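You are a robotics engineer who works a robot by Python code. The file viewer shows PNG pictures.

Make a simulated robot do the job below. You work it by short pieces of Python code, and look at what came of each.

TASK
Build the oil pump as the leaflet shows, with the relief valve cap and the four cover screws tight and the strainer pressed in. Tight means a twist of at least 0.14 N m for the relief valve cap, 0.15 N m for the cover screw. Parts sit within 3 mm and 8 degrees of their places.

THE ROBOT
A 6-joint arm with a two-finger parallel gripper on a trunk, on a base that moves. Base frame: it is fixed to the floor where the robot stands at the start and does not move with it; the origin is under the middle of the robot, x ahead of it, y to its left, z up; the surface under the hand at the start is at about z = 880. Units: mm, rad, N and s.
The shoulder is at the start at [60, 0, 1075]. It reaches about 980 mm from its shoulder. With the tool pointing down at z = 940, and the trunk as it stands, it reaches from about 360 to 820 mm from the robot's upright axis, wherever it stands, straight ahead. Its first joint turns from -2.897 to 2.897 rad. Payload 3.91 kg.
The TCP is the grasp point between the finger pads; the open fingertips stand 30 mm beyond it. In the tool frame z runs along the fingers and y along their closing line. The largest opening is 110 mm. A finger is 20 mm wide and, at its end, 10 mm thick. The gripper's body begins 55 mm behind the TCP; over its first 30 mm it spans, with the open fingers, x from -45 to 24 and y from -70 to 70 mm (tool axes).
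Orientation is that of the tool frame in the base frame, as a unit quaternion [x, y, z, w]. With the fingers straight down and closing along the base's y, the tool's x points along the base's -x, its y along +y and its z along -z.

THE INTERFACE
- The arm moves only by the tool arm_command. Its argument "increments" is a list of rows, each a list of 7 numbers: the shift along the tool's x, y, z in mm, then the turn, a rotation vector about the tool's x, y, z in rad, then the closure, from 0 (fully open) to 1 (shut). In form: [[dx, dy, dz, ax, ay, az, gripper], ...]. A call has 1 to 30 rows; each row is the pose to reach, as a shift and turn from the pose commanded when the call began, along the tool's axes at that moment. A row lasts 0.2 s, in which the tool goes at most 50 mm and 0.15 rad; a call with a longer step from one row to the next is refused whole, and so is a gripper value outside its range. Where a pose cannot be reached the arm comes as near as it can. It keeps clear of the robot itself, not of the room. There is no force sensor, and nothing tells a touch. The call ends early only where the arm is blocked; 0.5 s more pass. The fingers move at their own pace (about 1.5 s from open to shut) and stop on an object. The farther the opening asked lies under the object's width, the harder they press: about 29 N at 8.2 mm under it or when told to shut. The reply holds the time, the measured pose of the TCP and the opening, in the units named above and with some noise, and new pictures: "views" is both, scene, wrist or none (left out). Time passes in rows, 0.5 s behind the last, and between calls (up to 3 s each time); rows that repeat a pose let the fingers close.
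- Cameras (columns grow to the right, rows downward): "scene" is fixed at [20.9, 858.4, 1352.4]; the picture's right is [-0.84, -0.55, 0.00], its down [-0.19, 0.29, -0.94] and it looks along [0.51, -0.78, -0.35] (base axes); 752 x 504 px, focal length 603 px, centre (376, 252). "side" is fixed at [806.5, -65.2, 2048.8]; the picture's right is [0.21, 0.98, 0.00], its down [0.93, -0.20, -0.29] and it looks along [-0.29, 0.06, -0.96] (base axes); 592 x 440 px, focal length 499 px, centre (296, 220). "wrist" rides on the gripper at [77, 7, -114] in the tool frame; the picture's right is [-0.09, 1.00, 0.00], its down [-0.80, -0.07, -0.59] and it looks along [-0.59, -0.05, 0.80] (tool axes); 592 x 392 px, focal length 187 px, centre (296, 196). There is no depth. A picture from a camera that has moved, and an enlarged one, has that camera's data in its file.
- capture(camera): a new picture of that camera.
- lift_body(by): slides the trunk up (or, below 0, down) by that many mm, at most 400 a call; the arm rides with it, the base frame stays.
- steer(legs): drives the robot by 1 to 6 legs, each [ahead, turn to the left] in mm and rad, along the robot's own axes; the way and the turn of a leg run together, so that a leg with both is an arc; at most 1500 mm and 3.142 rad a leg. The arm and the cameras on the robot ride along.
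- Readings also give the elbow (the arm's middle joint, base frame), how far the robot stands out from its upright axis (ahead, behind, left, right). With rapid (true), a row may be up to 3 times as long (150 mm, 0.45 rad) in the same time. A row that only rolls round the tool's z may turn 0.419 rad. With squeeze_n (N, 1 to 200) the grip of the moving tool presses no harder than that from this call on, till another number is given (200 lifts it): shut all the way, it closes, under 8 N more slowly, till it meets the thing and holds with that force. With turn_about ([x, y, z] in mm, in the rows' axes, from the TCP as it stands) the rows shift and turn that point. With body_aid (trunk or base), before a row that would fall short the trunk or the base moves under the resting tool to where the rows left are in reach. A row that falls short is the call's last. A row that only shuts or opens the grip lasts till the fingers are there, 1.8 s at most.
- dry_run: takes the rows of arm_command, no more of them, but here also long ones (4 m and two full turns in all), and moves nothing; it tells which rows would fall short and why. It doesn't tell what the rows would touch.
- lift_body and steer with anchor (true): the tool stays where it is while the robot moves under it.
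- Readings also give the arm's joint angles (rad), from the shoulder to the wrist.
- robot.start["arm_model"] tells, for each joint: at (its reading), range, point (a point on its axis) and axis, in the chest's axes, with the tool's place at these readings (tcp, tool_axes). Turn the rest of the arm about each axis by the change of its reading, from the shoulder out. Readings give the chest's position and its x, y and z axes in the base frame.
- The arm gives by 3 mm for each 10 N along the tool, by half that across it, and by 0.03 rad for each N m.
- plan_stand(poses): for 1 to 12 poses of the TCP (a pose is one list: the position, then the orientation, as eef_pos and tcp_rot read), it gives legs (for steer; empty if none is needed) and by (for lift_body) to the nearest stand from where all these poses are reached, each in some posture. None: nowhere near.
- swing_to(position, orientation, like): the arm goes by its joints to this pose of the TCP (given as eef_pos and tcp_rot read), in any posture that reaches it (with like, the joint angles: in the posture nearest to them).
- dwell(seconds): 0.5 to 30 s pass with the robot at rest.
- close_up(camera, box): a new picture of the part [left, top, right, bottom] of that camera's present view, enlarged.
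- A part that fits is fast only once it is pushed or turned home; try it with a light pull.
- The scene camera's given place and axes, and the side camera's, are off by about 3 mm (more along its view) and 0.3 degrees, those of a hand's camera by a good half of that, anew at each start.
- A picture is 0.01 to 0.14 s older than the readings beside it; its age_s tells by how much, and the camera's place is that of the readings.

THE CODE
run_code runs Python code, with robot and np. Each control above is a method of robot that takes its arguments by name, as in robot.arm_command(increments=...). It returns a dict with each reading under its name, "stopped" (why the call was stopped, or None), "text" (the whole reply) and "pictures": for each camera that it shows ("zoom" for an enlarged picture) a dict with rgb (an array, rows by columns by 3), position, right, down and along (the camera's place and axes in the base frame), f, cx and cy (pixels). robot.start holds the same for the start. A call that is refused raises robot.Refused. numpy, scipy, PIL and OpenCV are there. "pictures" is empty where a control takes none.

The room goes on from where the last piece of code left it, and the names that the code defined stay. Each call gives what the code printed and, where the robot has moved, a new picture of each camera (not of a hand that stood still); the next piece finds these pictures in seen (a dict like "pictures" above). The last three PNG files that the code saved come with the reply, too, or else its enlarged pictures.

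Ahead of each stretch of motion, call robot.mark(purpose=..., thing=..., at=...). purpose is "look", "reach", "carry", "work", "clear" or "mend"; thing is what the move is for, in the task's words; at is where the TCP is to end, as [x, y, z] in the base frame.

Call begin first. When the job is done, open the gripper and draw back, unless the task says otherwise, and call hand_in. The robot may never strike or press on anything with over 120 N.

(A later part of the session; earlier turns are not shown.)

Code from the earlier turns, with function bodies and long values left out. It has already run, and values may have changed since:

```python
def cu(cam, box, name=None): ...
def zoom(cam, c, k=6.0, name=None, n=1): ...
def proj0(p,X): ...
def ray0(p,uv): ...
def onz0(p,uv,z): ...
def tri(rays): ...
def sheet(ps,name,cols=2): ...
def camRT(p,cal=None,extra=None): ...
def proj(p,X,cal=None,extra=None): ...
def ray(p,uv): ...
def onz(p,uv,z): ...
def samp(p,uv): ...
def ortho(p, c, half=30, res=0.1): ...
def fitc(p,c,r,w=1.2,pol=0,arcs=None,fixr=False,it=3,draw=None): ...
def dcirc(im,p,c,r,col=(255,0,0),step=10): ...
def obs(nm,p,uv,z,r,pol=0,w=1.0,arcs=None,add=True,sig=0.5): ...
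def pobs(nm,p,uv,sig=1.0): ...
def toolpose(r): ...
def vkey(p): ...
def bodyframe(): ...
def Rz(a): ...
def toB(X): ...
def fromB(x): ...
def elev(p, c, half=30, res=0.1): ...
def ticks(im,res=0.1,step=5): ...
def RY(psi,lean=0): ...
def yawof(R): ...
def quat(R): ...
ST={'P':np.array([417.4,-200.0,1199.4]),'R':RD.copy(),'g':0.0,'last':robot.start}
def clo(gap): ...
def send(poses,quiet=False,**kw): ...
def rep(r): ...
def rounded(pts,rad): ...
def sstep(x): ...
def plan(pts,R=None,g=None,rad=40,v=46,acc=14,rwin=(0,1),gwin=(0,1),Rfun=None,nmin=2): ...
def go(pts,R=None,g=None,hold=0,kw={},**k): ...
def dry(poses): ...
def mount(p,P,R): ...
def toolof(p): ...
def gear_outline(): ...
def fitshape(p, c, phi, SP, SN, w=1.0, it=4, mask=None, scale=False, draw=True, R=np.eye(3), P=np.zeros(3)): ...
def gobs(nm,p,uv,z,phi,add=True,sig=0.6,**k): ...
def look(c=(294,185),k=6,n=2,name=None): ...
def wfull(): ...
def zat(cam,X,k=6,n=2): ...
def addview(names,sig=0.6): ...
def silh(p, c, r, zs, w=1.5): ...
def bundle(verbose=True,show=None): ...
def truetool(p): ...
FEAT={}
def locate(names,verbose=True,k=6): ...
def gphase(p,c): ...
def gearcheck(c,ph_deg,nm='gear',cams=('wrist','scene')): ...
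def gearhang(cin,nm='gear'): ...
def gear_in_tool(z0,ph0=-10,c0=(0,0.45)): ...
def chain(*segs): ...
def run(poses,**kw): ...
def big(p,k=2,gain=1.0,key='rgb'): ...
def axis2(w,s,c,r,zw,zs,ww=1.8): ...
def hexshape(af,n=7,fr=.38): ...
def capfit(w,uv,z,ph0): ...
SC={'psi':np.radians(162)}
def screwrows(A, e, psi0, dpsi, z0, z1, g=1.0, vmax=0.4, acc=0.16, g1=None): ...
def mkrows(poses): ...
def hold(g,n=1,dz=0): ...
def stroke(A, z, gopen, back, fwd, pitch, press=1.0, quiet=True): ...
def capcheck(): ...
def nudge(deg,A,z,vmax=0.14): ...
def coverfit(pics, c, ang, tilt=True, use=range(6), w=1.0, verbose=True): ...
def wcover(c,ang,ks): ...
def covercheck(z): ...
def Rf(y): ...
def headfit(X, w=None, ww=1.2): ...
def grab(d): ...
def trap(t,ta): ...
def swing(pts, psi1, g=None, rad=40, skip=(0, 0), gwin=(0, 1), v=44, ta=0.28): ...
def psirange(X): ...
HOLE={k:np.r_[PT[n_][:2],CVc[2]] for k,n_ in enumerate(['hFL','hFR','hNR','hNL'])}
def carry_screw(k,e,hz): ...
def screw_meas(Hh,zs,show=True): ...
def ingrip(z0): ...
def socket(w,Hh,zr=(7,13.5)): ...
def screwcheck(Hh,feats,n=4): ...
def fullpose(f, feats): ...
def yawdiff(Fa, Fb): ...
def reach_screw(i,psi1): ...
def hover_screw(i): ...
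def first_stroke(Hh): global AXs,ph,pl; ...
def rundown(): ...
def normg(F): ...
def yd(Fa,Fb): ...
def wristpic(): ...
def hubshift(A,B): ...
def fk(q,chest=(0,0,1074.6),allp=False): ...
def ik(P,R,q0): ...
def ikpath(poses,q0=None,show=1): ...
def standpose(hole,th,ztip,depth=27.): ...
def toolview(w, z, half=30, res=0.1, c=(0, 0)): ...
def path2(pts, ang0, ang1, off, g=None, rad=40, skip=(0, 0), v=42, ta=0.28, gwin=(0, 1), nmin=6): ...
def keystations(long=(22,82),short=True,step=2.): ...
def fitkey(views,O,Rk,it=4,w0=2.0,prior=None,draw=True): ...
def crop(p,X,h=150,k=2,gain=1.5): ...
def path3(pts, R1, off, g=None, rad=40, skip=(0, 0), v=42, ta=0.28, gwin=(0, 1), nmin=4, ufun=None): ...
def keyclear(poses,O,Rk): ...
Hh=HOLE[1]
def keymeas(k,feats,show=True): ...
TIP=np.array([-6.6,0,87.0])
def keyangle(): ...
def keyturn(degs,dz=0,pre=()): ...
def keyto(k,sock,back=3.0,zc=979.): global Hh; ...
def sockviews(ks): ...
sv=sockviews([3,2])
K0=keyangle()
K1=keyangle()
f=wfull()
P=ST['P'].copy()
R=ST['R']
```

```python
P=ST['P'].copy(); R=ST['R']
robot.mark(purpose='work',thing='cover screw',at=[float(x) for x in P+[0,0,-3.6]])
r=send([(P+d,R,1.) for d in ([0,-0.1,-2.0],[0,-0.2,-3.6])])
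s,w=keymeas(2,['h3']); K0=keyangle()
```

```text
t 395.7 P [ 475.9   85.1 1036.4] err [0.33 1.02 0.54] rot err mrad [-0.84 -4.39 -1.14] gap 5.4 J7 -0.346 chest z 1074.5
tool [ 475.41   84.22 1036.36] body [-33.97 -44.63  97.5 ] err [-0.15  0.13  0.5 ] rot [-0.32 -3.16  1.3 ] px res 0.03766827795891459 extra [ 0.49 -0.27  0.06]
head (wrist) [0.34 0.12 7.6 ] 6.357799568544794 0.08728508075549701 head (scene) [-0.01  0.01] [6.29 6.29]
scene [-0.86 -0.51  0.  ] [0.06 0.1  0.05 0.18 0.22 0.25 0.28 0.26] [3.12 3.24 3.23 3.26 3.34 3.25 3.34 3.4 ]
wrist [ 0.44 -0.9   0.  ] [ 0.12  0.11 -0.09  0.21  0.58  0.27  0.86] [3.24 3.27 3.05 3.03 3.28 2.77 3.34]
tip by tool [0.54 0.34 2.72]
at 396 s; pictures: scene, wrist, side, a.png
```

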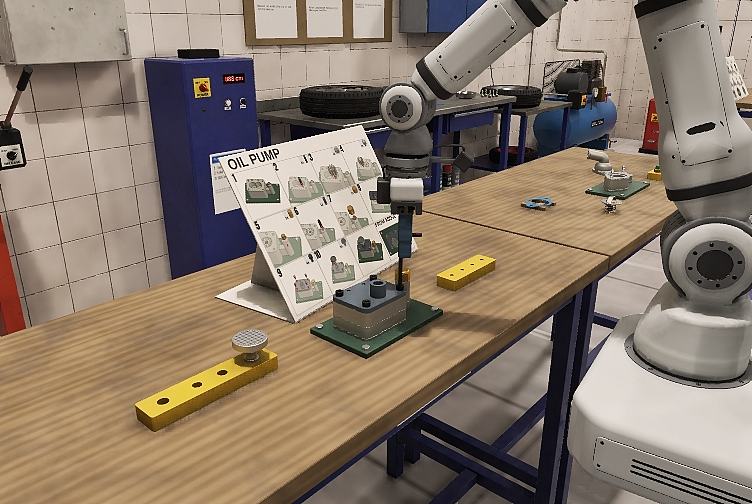

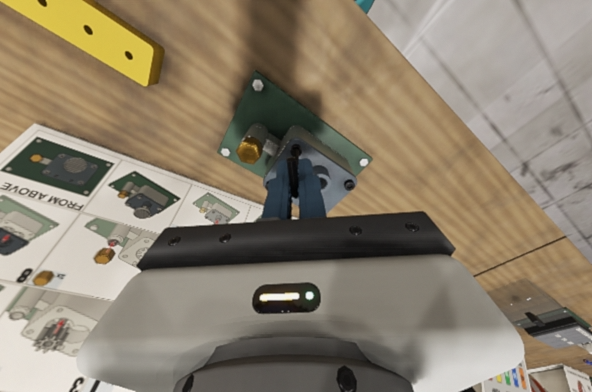

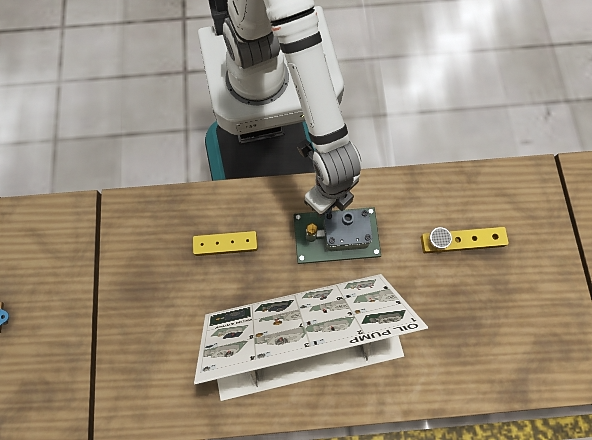

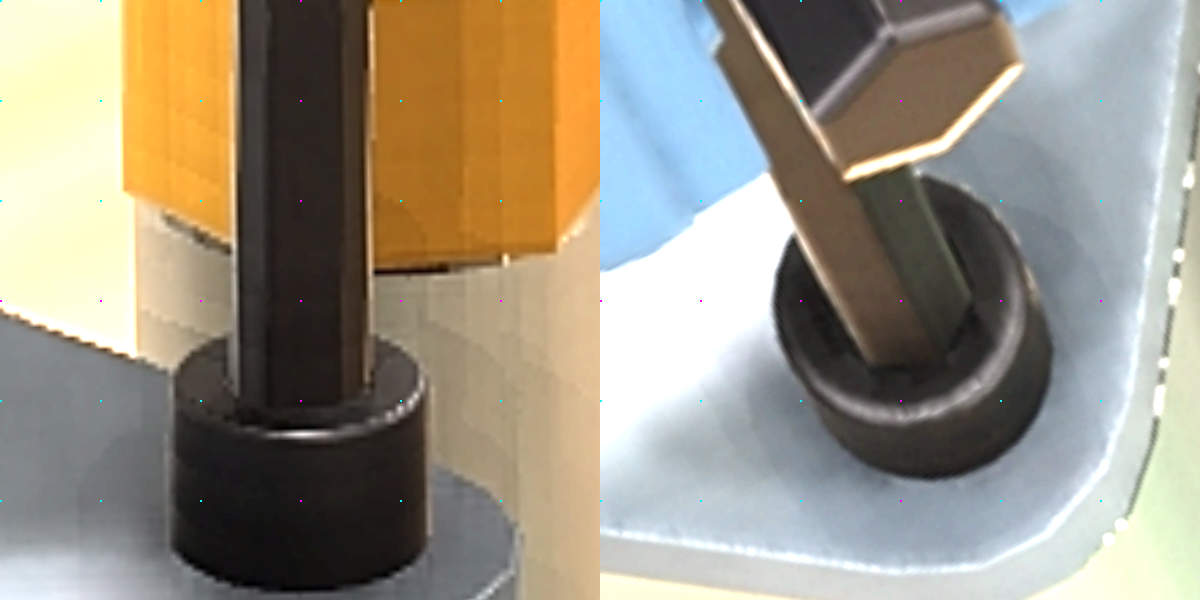

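```python
r=keyturn([2,5.5,10,14.5,18,20,21],-0.3)
s,w=keymeas(2,['h3','h0'],show=False); K1=keyangle()
sheet([ticks(K0,.04,2),ticks(K1,.04,2),np.clip(elev(s,Hh+[0,0,12],15,.075)*2.5,0,255).astype(np.uint8),ticks(np.clip(ortho(w,Hh+[0,0,8],15,.075)*4.0,0,255).astype(np.uint8),.075)],'a.png')
```

```text
t 397.6 P [ 475.1   86.2 1035. ] err [ 0.39 -0.13 -0.56] rot err mrad [-0.18  1.99  4.94] gap 5.5 J7 0.012 chest z 1074.6
tool [ 475.02   85.93 1036.41] body [-34.6  -42.99  97.54] err [ 0.31 -0.4   0.84] rot [3.1  3.46 6.2 ] px res 0.1557340541843928 extra [0.61 0.46 0.75]
head (wrist) [ 0.17 -0.13  7.6 ] 6.38384966306581 0.08900848762118319 head (scene) [-0.01  0.  ] [6.29 6.28]
scene [-0.86 -0.51  0.  ] [ 1.27  0.22  0.25  0.17  0.21  0.23  0.14 -0.11] [4.61 2.88 2.95 2.97 2.97 2.95 2.96 3.31]
wrist [ 0.11 -0.99  0.  ] [ 0.13  0.15  0.19 -0.68 -0.66 -0.51 -0.52] [3.27 3.27 3.27 2.   1.98 1.87 1.84]
tip by tool [0.42 0.13 2.73]
at 398 s; pictures: scene, wrist, side, a.png
```

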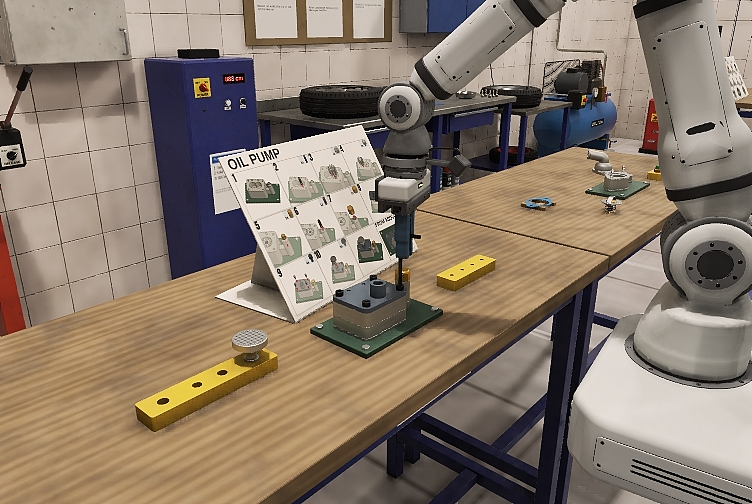

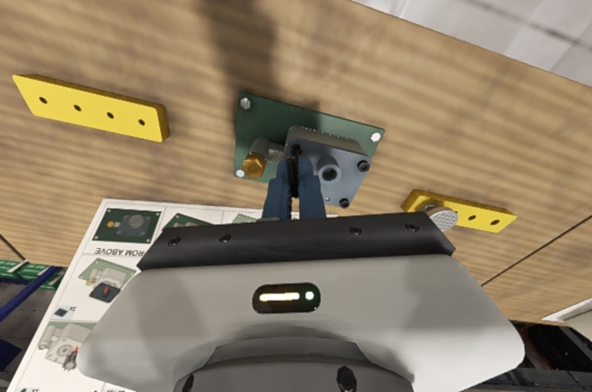

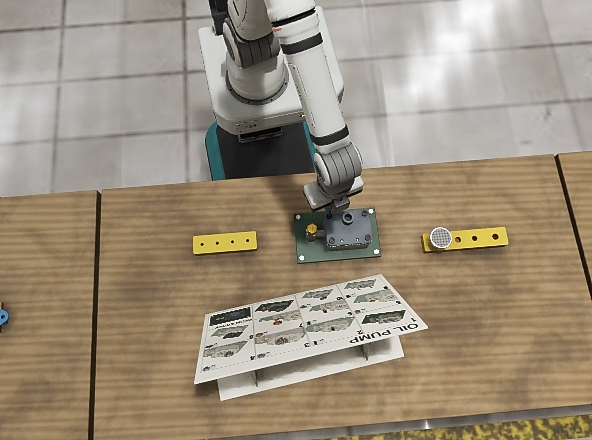

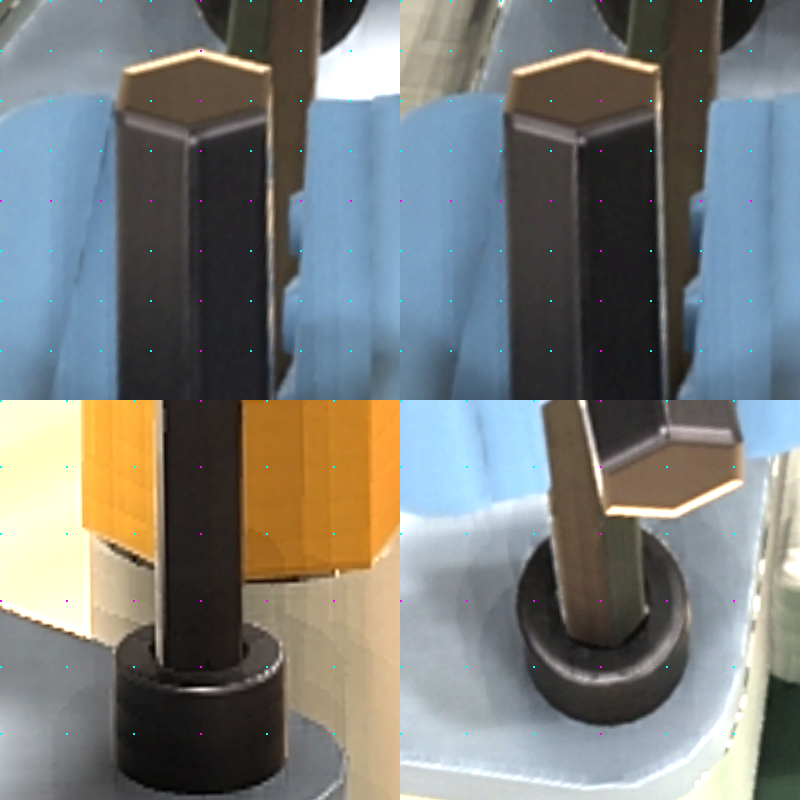

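```python
r=keyturn([2,5,8,10])
s,w=keymeas(2,['h3','h0'],show=False); K2=keyangle()
sheet([ticks(K1,.04,2),ticks(K2,.04,2),np.clip(elev(s,Hh+[0,0,12],15,.075)*2.5,0,255).astype(np.uint8),ticks(np.clip(ortho(w,Hh+[0,0,8],15,.075)*4.0,0,255).astype(np.uint8),.075)],'a.png')
```

```text
t 398.6 P [ 475.3   86.9 1035.8] err [ 0.71 -0.58  0.24] rot err mrad [ 3.98  4.02 11.27] gap 5.5 J7 0.185 chest z 1074.5
tool [ 474.97   87.27 1036.2 ] body [-34.82 -41.67  97.33] err [ 0.38 -0.21  0.64] rot [ 4.51  4.76 10.91] px res 0.4187622886981046 extra [-0.3   0.24  0.79]
head (wrist) [0.05 0.02 7.6 ] 6.372111374458668 0.08812045176100769 head (scene) [-0.04 -0.01] [6.34 6.31]
scene [-0.86 -0.51  0.  ] [ 1.43  0.05  0.01 -0.09 -0.09 -0.04 -0.13 -0.14] [4.25 2.95 2.97 2.97 3.03 2.96 2.95 3.04]
wrist [-0.06 -1.    0.  ] [-0.02 -0.02 -0.02 -0.88 -0.95 -0.93 -0.88] [3.22 3.26 3.26 1.98 1.95 1.83 1.88]
tip by tool [0.38 0.47 2.51]
at 399 s; pictures: scene, wrist, side, a.png
```

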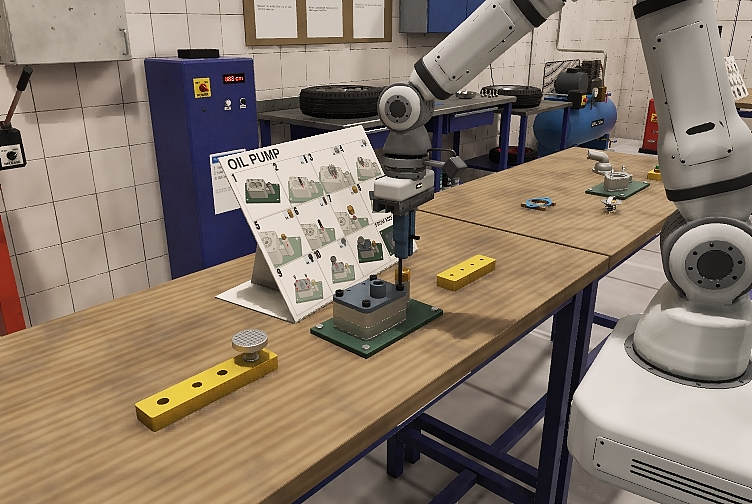

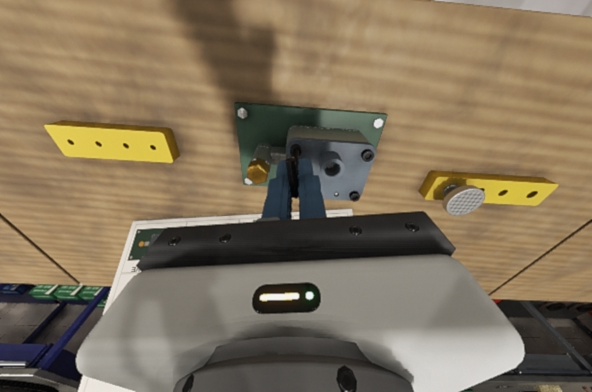

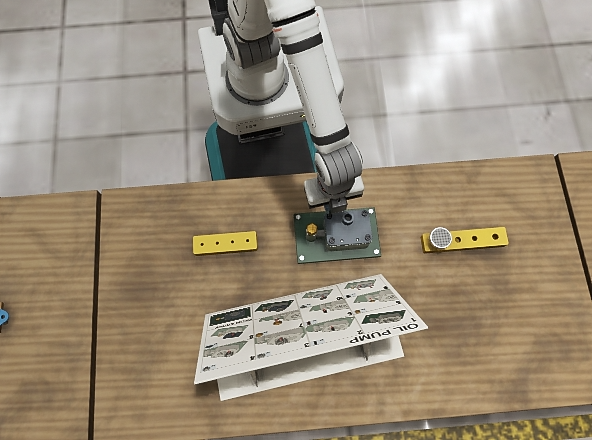

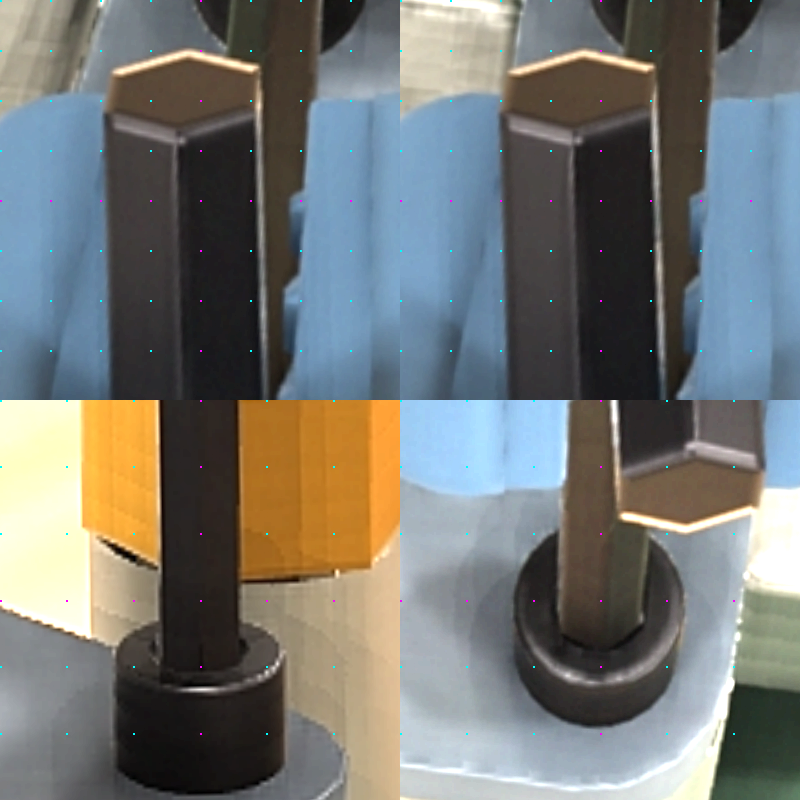

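```python
sv=sockviews([3,0])
for k_ in (0,1,3):
    sd=zat('side',HOLE[k_]+[0,0,8],6,n=6)
    im=ortho(sd,HOLE[k_]+[0,0,7.5],8,0.04).astype(float); sv.append(np.clip(im/np.percentile(im[120:280,120:280],97)*220,0,255).astype(np.uint8))
    z,p2,c2,rs=socket(sd,HOLE[k_],zr=(7,8.2)); print('side',k_,'abs %.1f res %.3f'%(np.degrees(p2)%60,rs))
sheet(sv,'a.png')
```

```text
3 z 7.0 [-0.16 -0.07] abs 7.6 res 0.124
0 z 7.0 [ 0.02 -0.18] abs 49.0 res 0.142
side 0 abs 3.7 res 0.224
side 1 abs 18.9 res 0.202
side 3 abs 20.3 res 0.100
at 399 s; pictures: a.png
```

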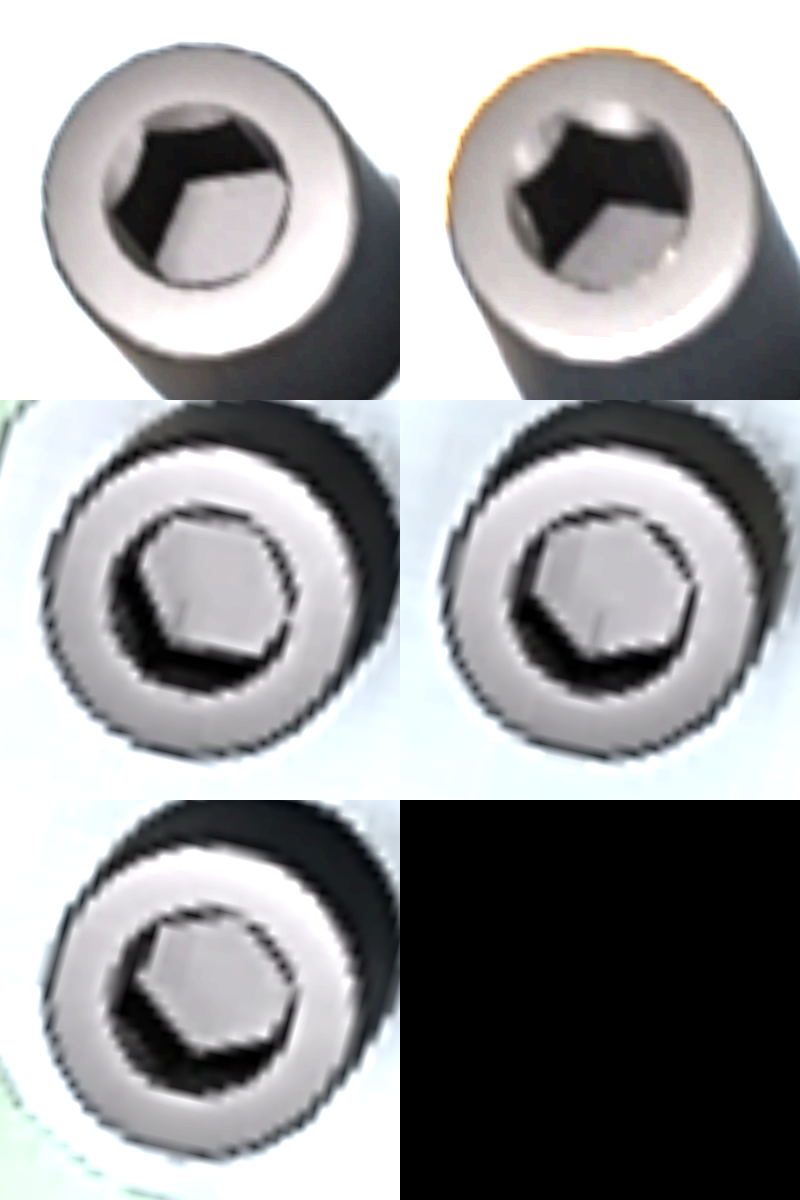

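```python
KOFF=np.array([0.35,-0.05])
def keyto(k,sock,back=3.0,zc=979.):
    global Hh
    A=ST['P']+ST['R']@TIP; Hh=HOLE[k]; psi1=np.radians((sock-30-15)%60+15)
    R0=RY(SC['psi']+np.radians(back)); first=[(A-R0@TIP,R0,1.)]
    end=np.r_[Hh[:2]+KOFF,Hh[2]+8+3.]; R1=RY(psi1)
    keep=dict(ST); ST['P'],ST['R']=first[0][:2]
    mid=path3([np.r_[A[:2],zc],np.r_[end[:2],zc],end],R1,TIP,rad=[12,12],skip=(2,1),v=26,ta=0.3)
    ST['P'],ST['R']=keep['P'],keep['R']
    last=[(end-[0,0,d]-R1@TIP,R1,1.) for d in (2.0,3.6,5.2,6.8)]
    rows=first+mid+last; print(len(rows),np.degrees(psi1),np.round([P+R@TIP for P,R,g in rows]).tolist())
    robot.mark(purpose='carry',thing='hex key',at=[float(x) for x in rows[-1][0]])
    r=send(rows); SC['psi']=psi1; return r
r=keyto(3,8.0,back=3.5,zc=980.)
s,w=keymeas(3,['h1','c5','c4','h2']); K0=keyangle()
```

```text
14 38.0 [[481.0, 88.0, 949.0], [481.0, 88.0, 952.0], [481.0, 88.0, 963.0], [482.0, 94.0, 979.0], [485.0, 114.0, 980.0], [487.0, 133.0, 980.0], [490.0, 153.0, 980.0], [492.0, 168.0, 972.0], [492.0, 168.0, 961.0], [492.0, 168.0, 958.0], [492.0, 168.0, 956.0], [492.0, 168.0, 954.0], [492.0, 168.0, 952.0], [492.0, 168.0, 951.0]]
t 401.5 P [ 485.8  164.2 1039.2] err [-1.22 -0.2   1.34] rot err mrad [-6.32 -0.06 -1.39] gap 5.4 J7 -0.29 chest z 1074.7
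tool [ 484.93  164.48 1041.61] body [-35.41  36.18 102.74] err [-2.09  0.09  3.75] rot [-5.19  1.05 -1.44] px res 1.0852104072780833 extra [0.73 0.12 1.5 ]
head (wrist) [0.18 0.36 7.6 ] 6.417030314337008 0.08941929500788381 head (scene) [0.07 0.07] [6.39 6.39]
scene [-0.83 -0.56  0.  ] [2.29 2.07 2.04 1.94 1.96 1.94 1.9  1.89] [3.45 3.21 3.18 3.28 3.26 3.28 3.34 3.39]
wrist [ 0.54 -0.84  0.  ] [-0.39 -0.4  -0.43 -0.36 -0.48 -0.45  0.26] [3.29 3.26 3.23 2.94 2.8  2.61 3.38]
tip by tool [-1.83 -0.42  7.92]
at 402 s; pictures: scene, wrist, side, a.png
```

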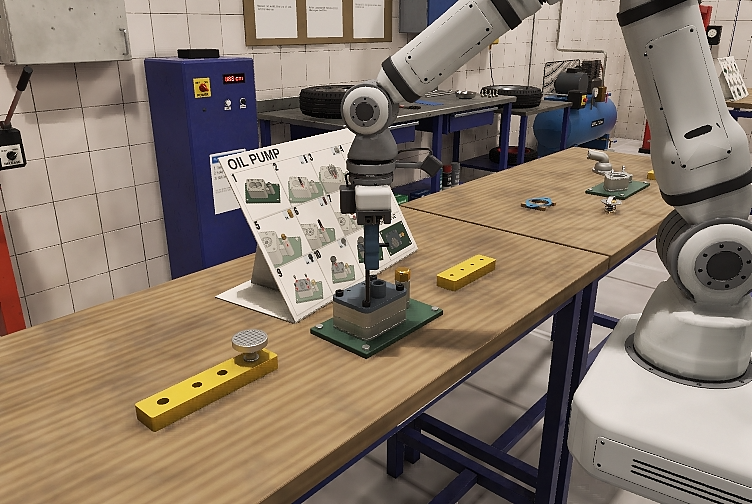

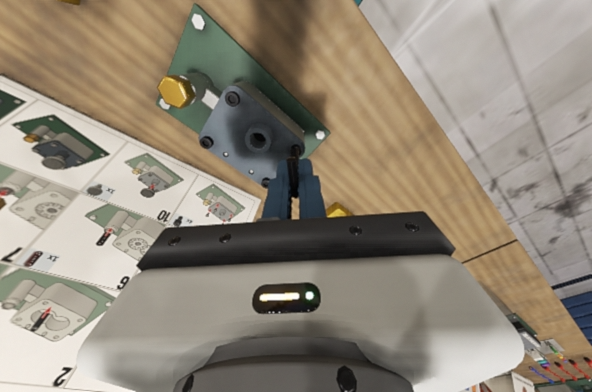

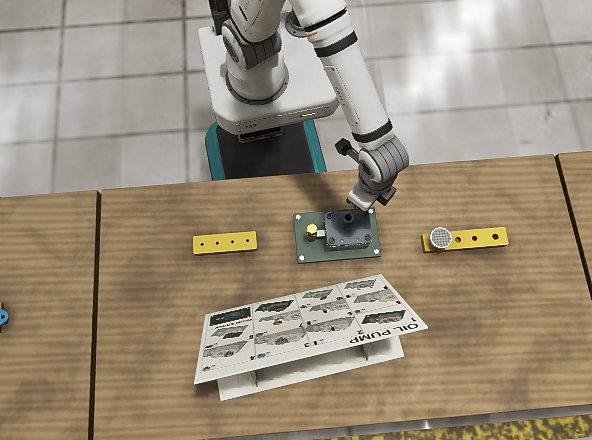

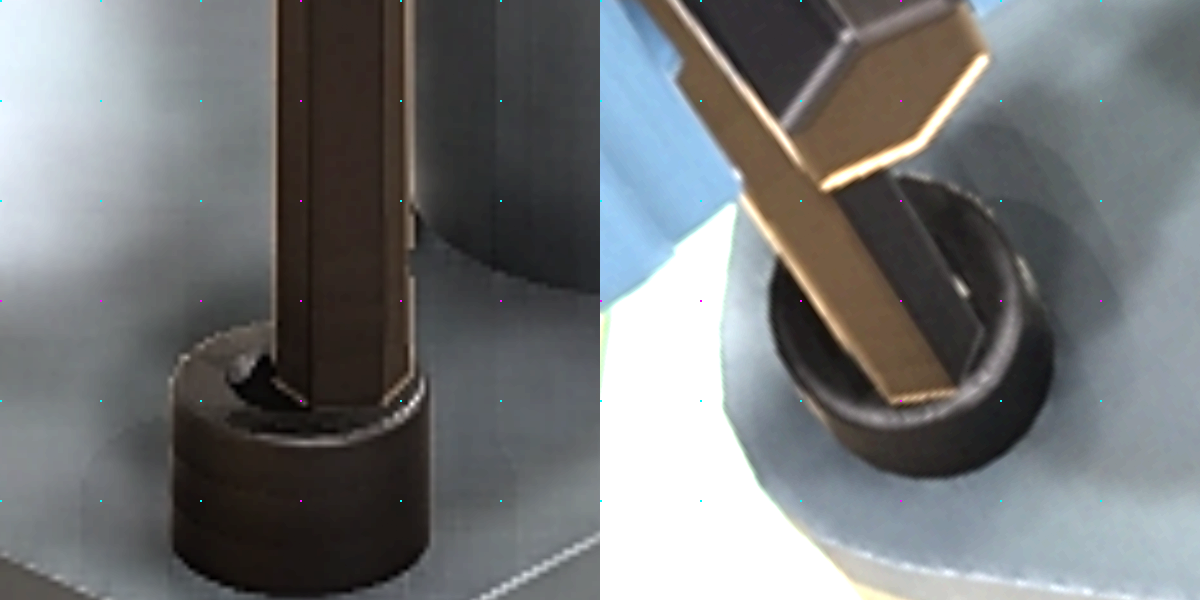

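```python
P=ST['P'].copy(); R=ST['R']
robot.mark(purpose='mend',thing='hex key',at=[float(x) for x in P+[0.4,0.3,0.8]])
r=send([(P+d,R,1.) for d in ([0.1,0.1,4.2],[0.4,0.3,5.2],[0.4,0.3,4.0],[0.4,0.3,2.4],[0.4,0.3,0.8])])
s,w=keymeas(3,['h1','c5','c4','h2']); K0=keyangle()
```

```text
t 402.9 P [ 487.6  165.  1038.7] err [0.18 0.3  0.04] rot err mrad [-3.78 -1.3  -1.39] gap 5.4 J7 -0.29 chest z 1074.5
tool [ 486.53  165.32 1039.78] body [-33.94  37.23 100.91] err [-0.9   0.62  1.11] rot [-3.31 -1.21 -1.09] px res 0.9823791310316778 extra [-0.82  0.52  0.84]
head (wrist) [0.13 0.38 7.6 ] 6.3527910005802735 0.06851400943641517 head (scene) [0.07 0.08] [6.39 6.38]
scene [-0.83 -0.56  0.  ] [0.09 1.14 0.1  0.13 1.18 0.04 0.08 0.09] [3.29 4.32 3.26 3.31 4.32 3.38 3.4  3.39]
wrist [ 0.54 -0.84  0.  ] [-0.31 -0.3  -0.18 -0.22  0.3  -0.26  0.54] [3.22 3.27 2.97 2.99 3.49 2.71 3.53]
tip by tool [-0.04  0.58  6.11]
at 403 s; pictures: scene, wrist, side, a.png
```

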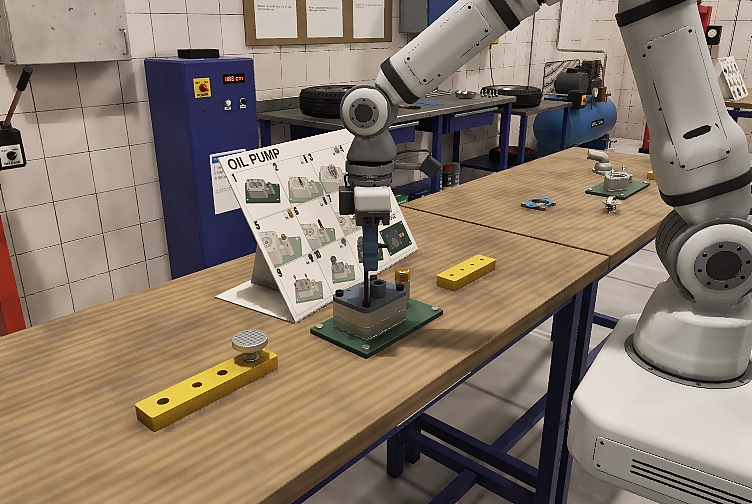

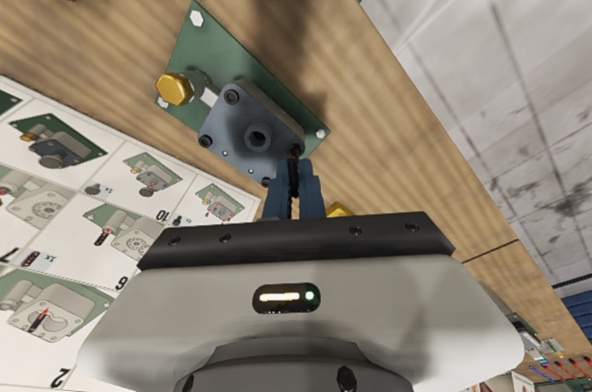

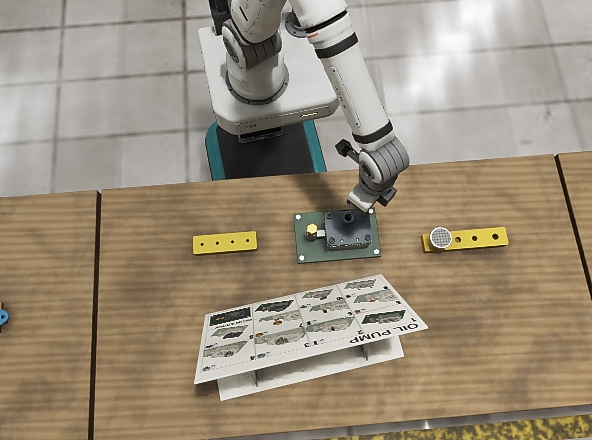

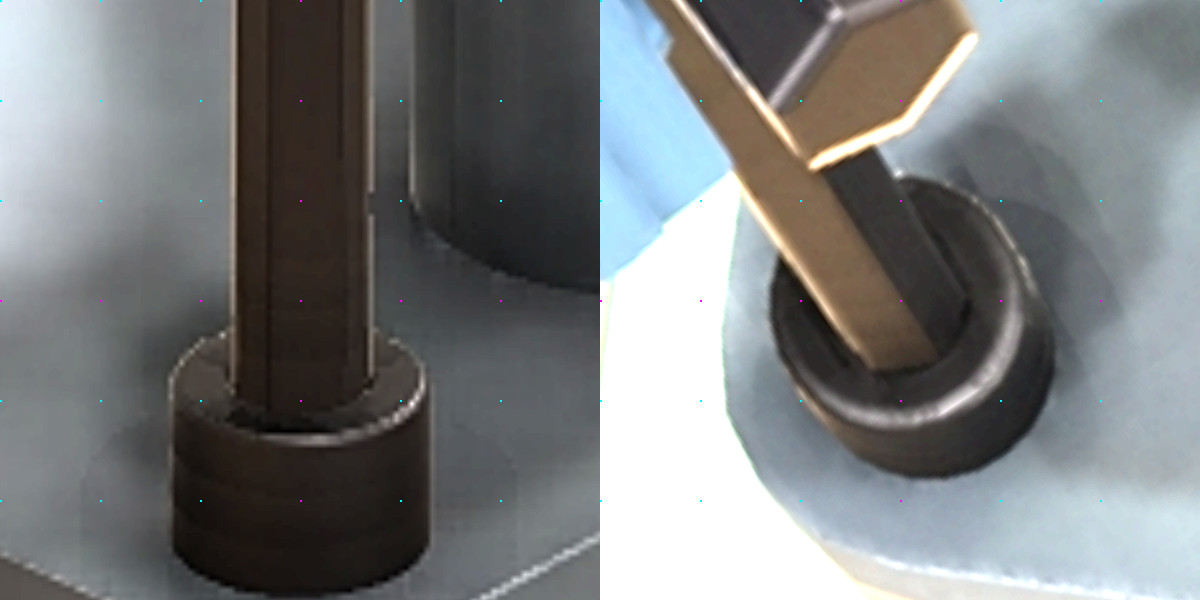

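```python
robot.mark(purpose='work',thing='cover screw',at=[float(x) for x in ST['P']-[0,0,2.6]])
r=keyturn([2,6,11,16,20.5,23.5,25],-2.6,pre=(0.5,1))
s,w=keymeas(3,['h1','c5','c4','h2'],show=False); K1=keyangle()
sheet([ticks(K0,.04,2),ticks(K1,.04,2),np.clip(elev(s,Hh+[0,0,12],15,.075)*2.5,0,255).astype(np.uint8),ticks(np.clip(ortho(w,Hh+[0,0,8],15,.075)*4.0,0,255).astype(np.uint8),.075)],'a.png')
```

```text
t 405.0 P [ 487.1  167.1 1036. ] err [ 0.91 -0.18 -0.06] rot err mrad [-0.23  1.99  9.66] gap 5.5 J7 0.134 chest z 1074.5
tool [ 485.56  167.31 1037.12] body [-35.17  39.07  98.25] err [-0.63  0.03  1.05] rot [ 4.06 -0.04 11.61] px res 0.7809338984078806 extra [ 0.33 -0.34  0.77]
head (wrist) [0.19 0.16 7.6 ] 6.401987793153501 0.1076504356360597 head (scene) [0.07 0.08] [6.39 6.38]
scene [-0.83 -0.56  0.  ] [ 0.17 -0.09 -0.02  0.26 -0.05  0.19 -0.08 -0.05] [2.91 3.13 3.16 2.92 3.25 3.03 3.26 3.25]
wrist [ 0.16 -0.99  0.  ] [-0.22 -0.2  -0.4  -1.09 -1.14 -1.14 -1.13] [3.27 3.27 3.07 1.94 1.91 1.85 1.84]
tip by tool [0.1  0.71 3.46]
at 405 s; pictures: scene, wrist, side, a.png
```

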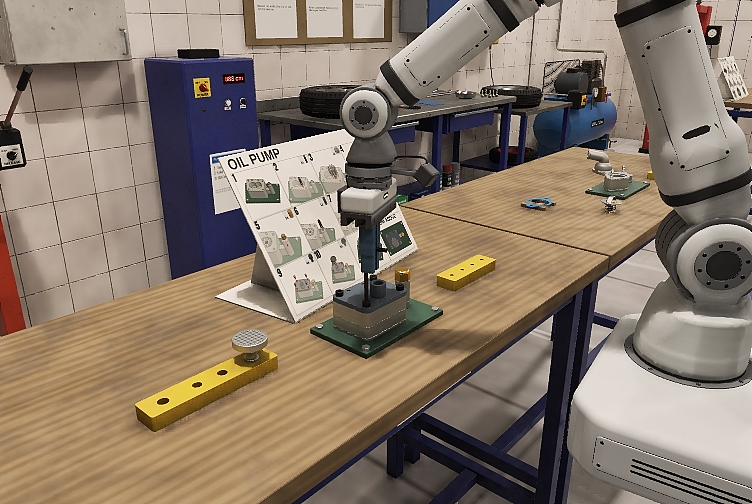

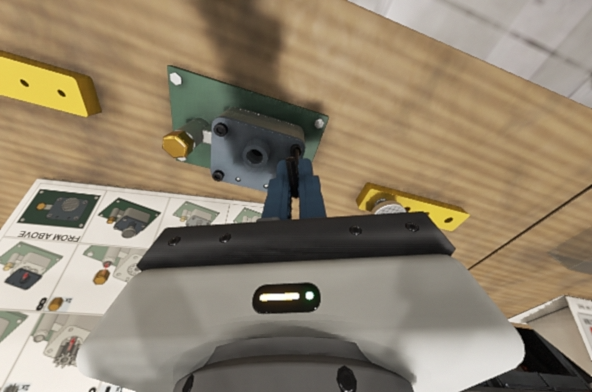

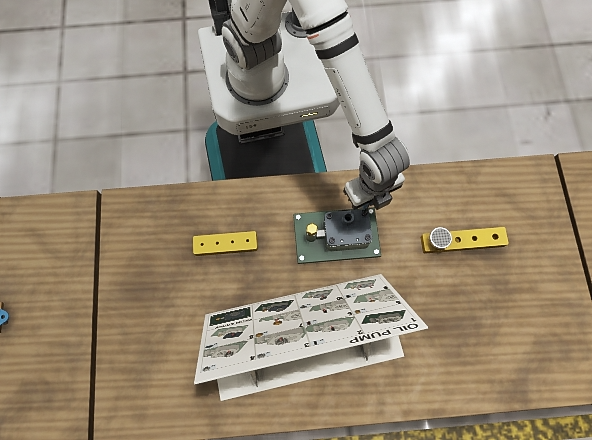

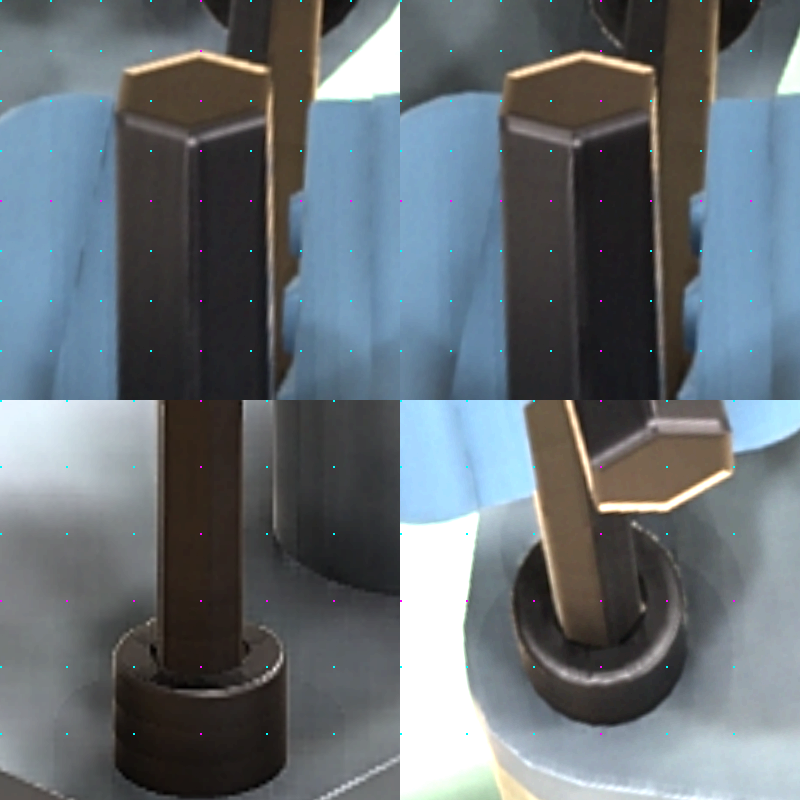

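```python
KOFF=np.array([0.4,-0.15])
r=keyto(0,50.5,back=3.5,zc=970.)
s,w=keymeas(0,['h2','h3','h1']); K0=keyangle()
```

```text
10 20.5 [[493.0, 169.0, 949.0], [493.0, 169.0, 957.0], [505.0, 167.0, 970.0], [529.0, 164.0, 970.0], [548.0, 161.0, 965.0], [550.0, 161.0, 958.0], [550.0, 161.0, 956.0], [550.0, 161.0, 954.0], [550.0, 161.0, 952.0], [550.0, 161.0, 951.0]]
t 407.2 P [ 544.5  158.4 1040.2] err [0.98 0.21 2.34] rot err mrad [-0.36  1.97  0.13] gap 5.4 J7 -0.042 chest z 1074.7
tool [ 543.04  157.71 1040.42] body [ 23.08  37.35 101.56] err [-0.49 -0.48  2.56] rot [-1.96  3.22  0.33] px res 0.48519201031677994 extra [ 0.81 -0.08 -0.7 ]
head (wrist) [-0.16 -0.05  7.6 ] 6.358541763303569 0.06313788743776572 head (scene) [0.02 0.04] [6.5 6.5]
scene [-0.8 -0.6  0. ] [1.21 1.1  1.18 1.12 1.14 1.41 1.45 1.4 ] [3.29 3.28 3.28 3.22 3.28 2.89 2.93 2.9 ]
wrist [ 0.26 -0.96  0.  ] [0.97 1.37 1.09 0.99 1.63 0.28 1.77] [3.28 3.68 2.92 2.96 3.6  2.01 3.48]
tip by tool [-0.37 -0.8   6.74]
at 407 s; pictures: scene, wrist, side, a.png
```

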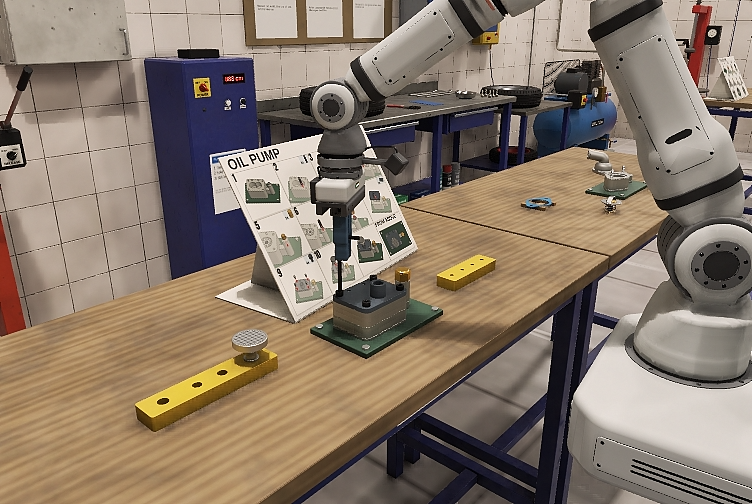

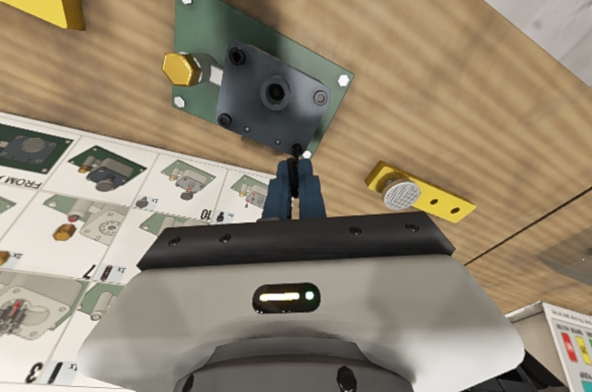

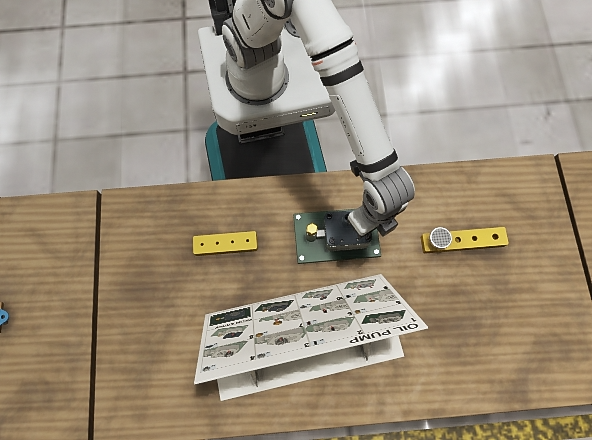

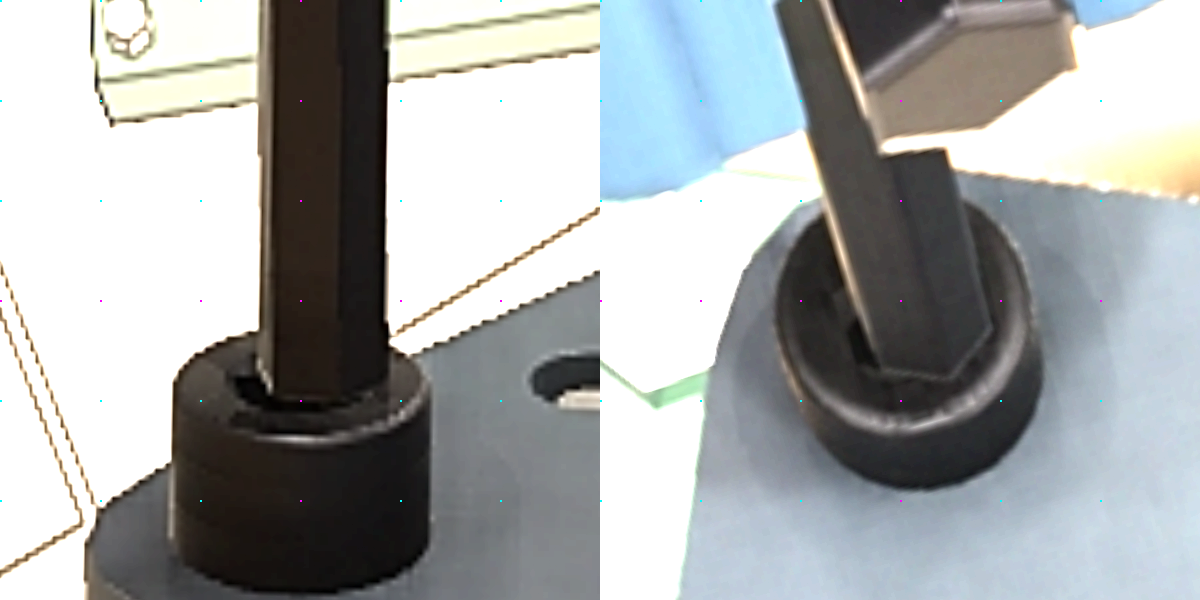

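```python
P=ST['P'].copy(); R=ST['R']
robot.mark(purpose='mend',thing='hex key',at=[float(x) for x in P+[0.3,0.6,0.8]])
r=send([(P+d,R,1.) for d in ([0.1,0.2,3.6],[0.3,0.6,4.4],[0.3,0.6,3.2],[0.3,0.6,1.8],[0.3,0.6,0.8])])
s,w=keymeas(0,['h2','h3','h1']); K0=keyangle()
```

```text
t 408.6 P [ 544.8  159.3 1038.1] err [ 0.98  0.51 -0.56] rot err mrad [-3.04  5.55 -1.84] gap 5.4 J7 -0.04 chest z 1074.5
tool [ 543.67  158.92 1039.22] body [ 23.54  38.63 100.35] err [-0.15  0.13  0.55] rot [-1.52  4.76 -0.04] px res 0.46188848656180426 extra [ 0.01 -0.2  -1.1 ]
head (wrist) [-0.17 -0.07  7.6 ] 6.324844611748374 0.08562679404213158 head (scene) [0.02 0.04] [6.5 6.5]
scene [-0.8 -0.6  0. ] [-0.03 -0.01 -0.02 -0.05 -0.09 -0.09  0.19 -0.13] [3.23 3.29 3.2  3.29 3.21 3.27 2.89 3.27]
wrist [ 0.27 -0.96  0.  ] [-0.12 -0.13  0.01 -0.09 -0.04 -0.76  0.58] [3.27 3.26 2.94 2.94 2.97 2.01 3.35]
tip by tool [0.13 0.44 5.52]
at 409 s; pictures: scene, wrist, side, a.png
```

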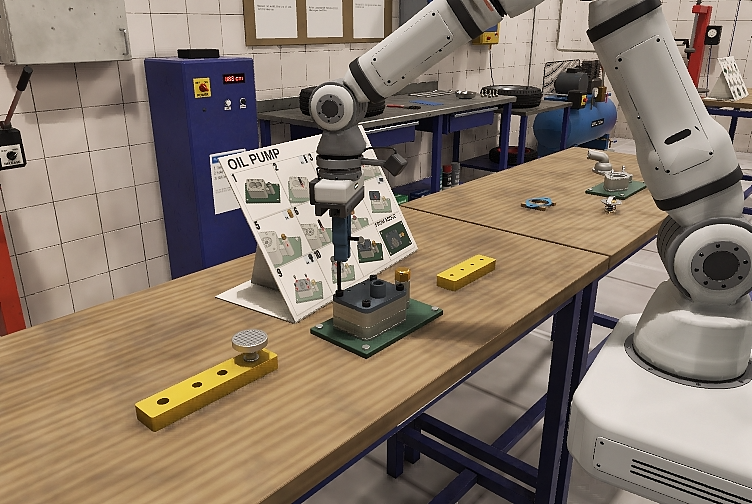

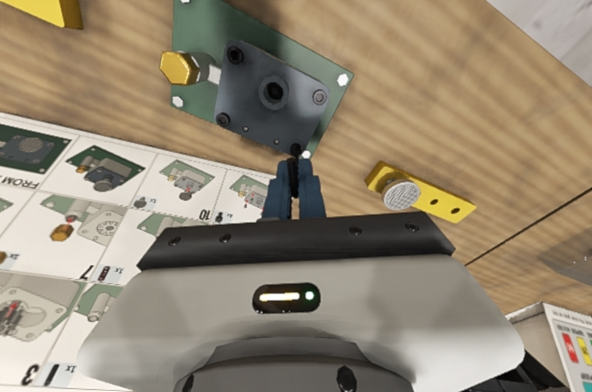

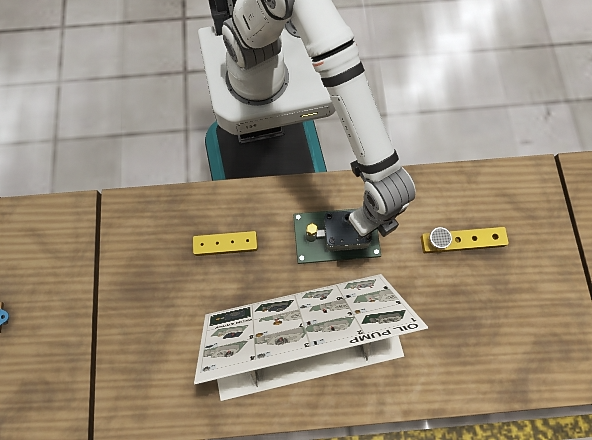

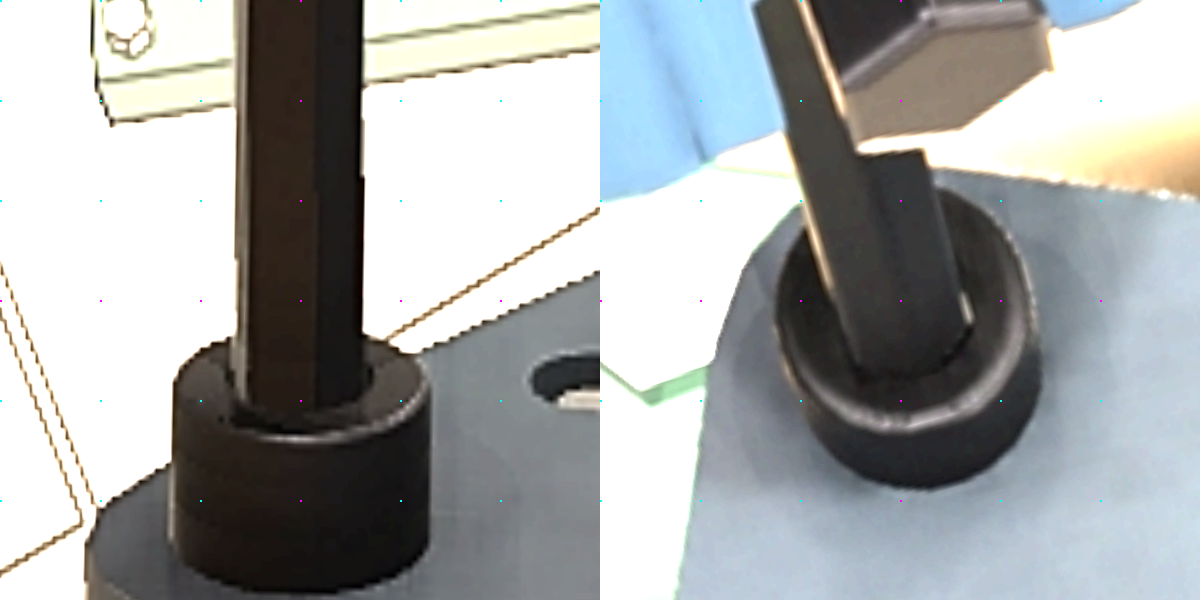

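```python
robot.mark(purpose='work',thing='cover screw',at=[float(x) for x in ST['P']-[0,0,2.4]])
r=keyturn([2,6,10.5,14,16],-2.4,pre=(0.5,1))
s,w=keymeas(0,['h2','h3','h1'],show=False); K1=keyangle()
sheet([ticks(K0,.04,2),ticks(K1,.04,2)]+sockviews([1,2,3]),'a.png')
```

```text
t 410.2 P [ 544.7  160.6 1036. ] err [ 1.27  0.01 -0.26] rot err mrad [0.   0.   7.49] gap 5.5 J7 0.236 chest z 1074.5
tool [ 543.41  160.68 1036.99] body [23.04 40.33 98.13] err [-0.02  0.09  0.73] rot [-0.25  3.91  9.57] px res 0.60909077918825 extra [-0.14  0.2   0.2 ]
head (wrist) [-0.15 -0.    7.6 ] 6.339624227873134 0.057047254625519184 head (scene) [0.02 0.04] [6.5 6.5]
scene [-0.8 -0.6  0. ] [-0.01 -0.05 -0.08 -0.11 -0.19 -0.16 -0.26 -0.24] [2.93 3.01 2.92 3.01 2.99 2.98 3.   2.94]
wrist [-0. -1.  0.] [-0.04 -0.06 -0.29 -0.03 -1.01 -1.08 -1.1 ] [3.3  3.26 3.11 2.99 2.01 1.9  1.92]
tip by tool [0.34 0.58 3.3 ]
1 z 7.0 [-0.25  0.22] abs 10.0 res 0.093
2 z 7.0 [-0.02 -0.04] abs 39.4 res 0.028
3 z 8.0 [-0.22 -0.06] abs 52.2 res 0.102
at 410 s; pictures: scene, wrist, side, a.png
```

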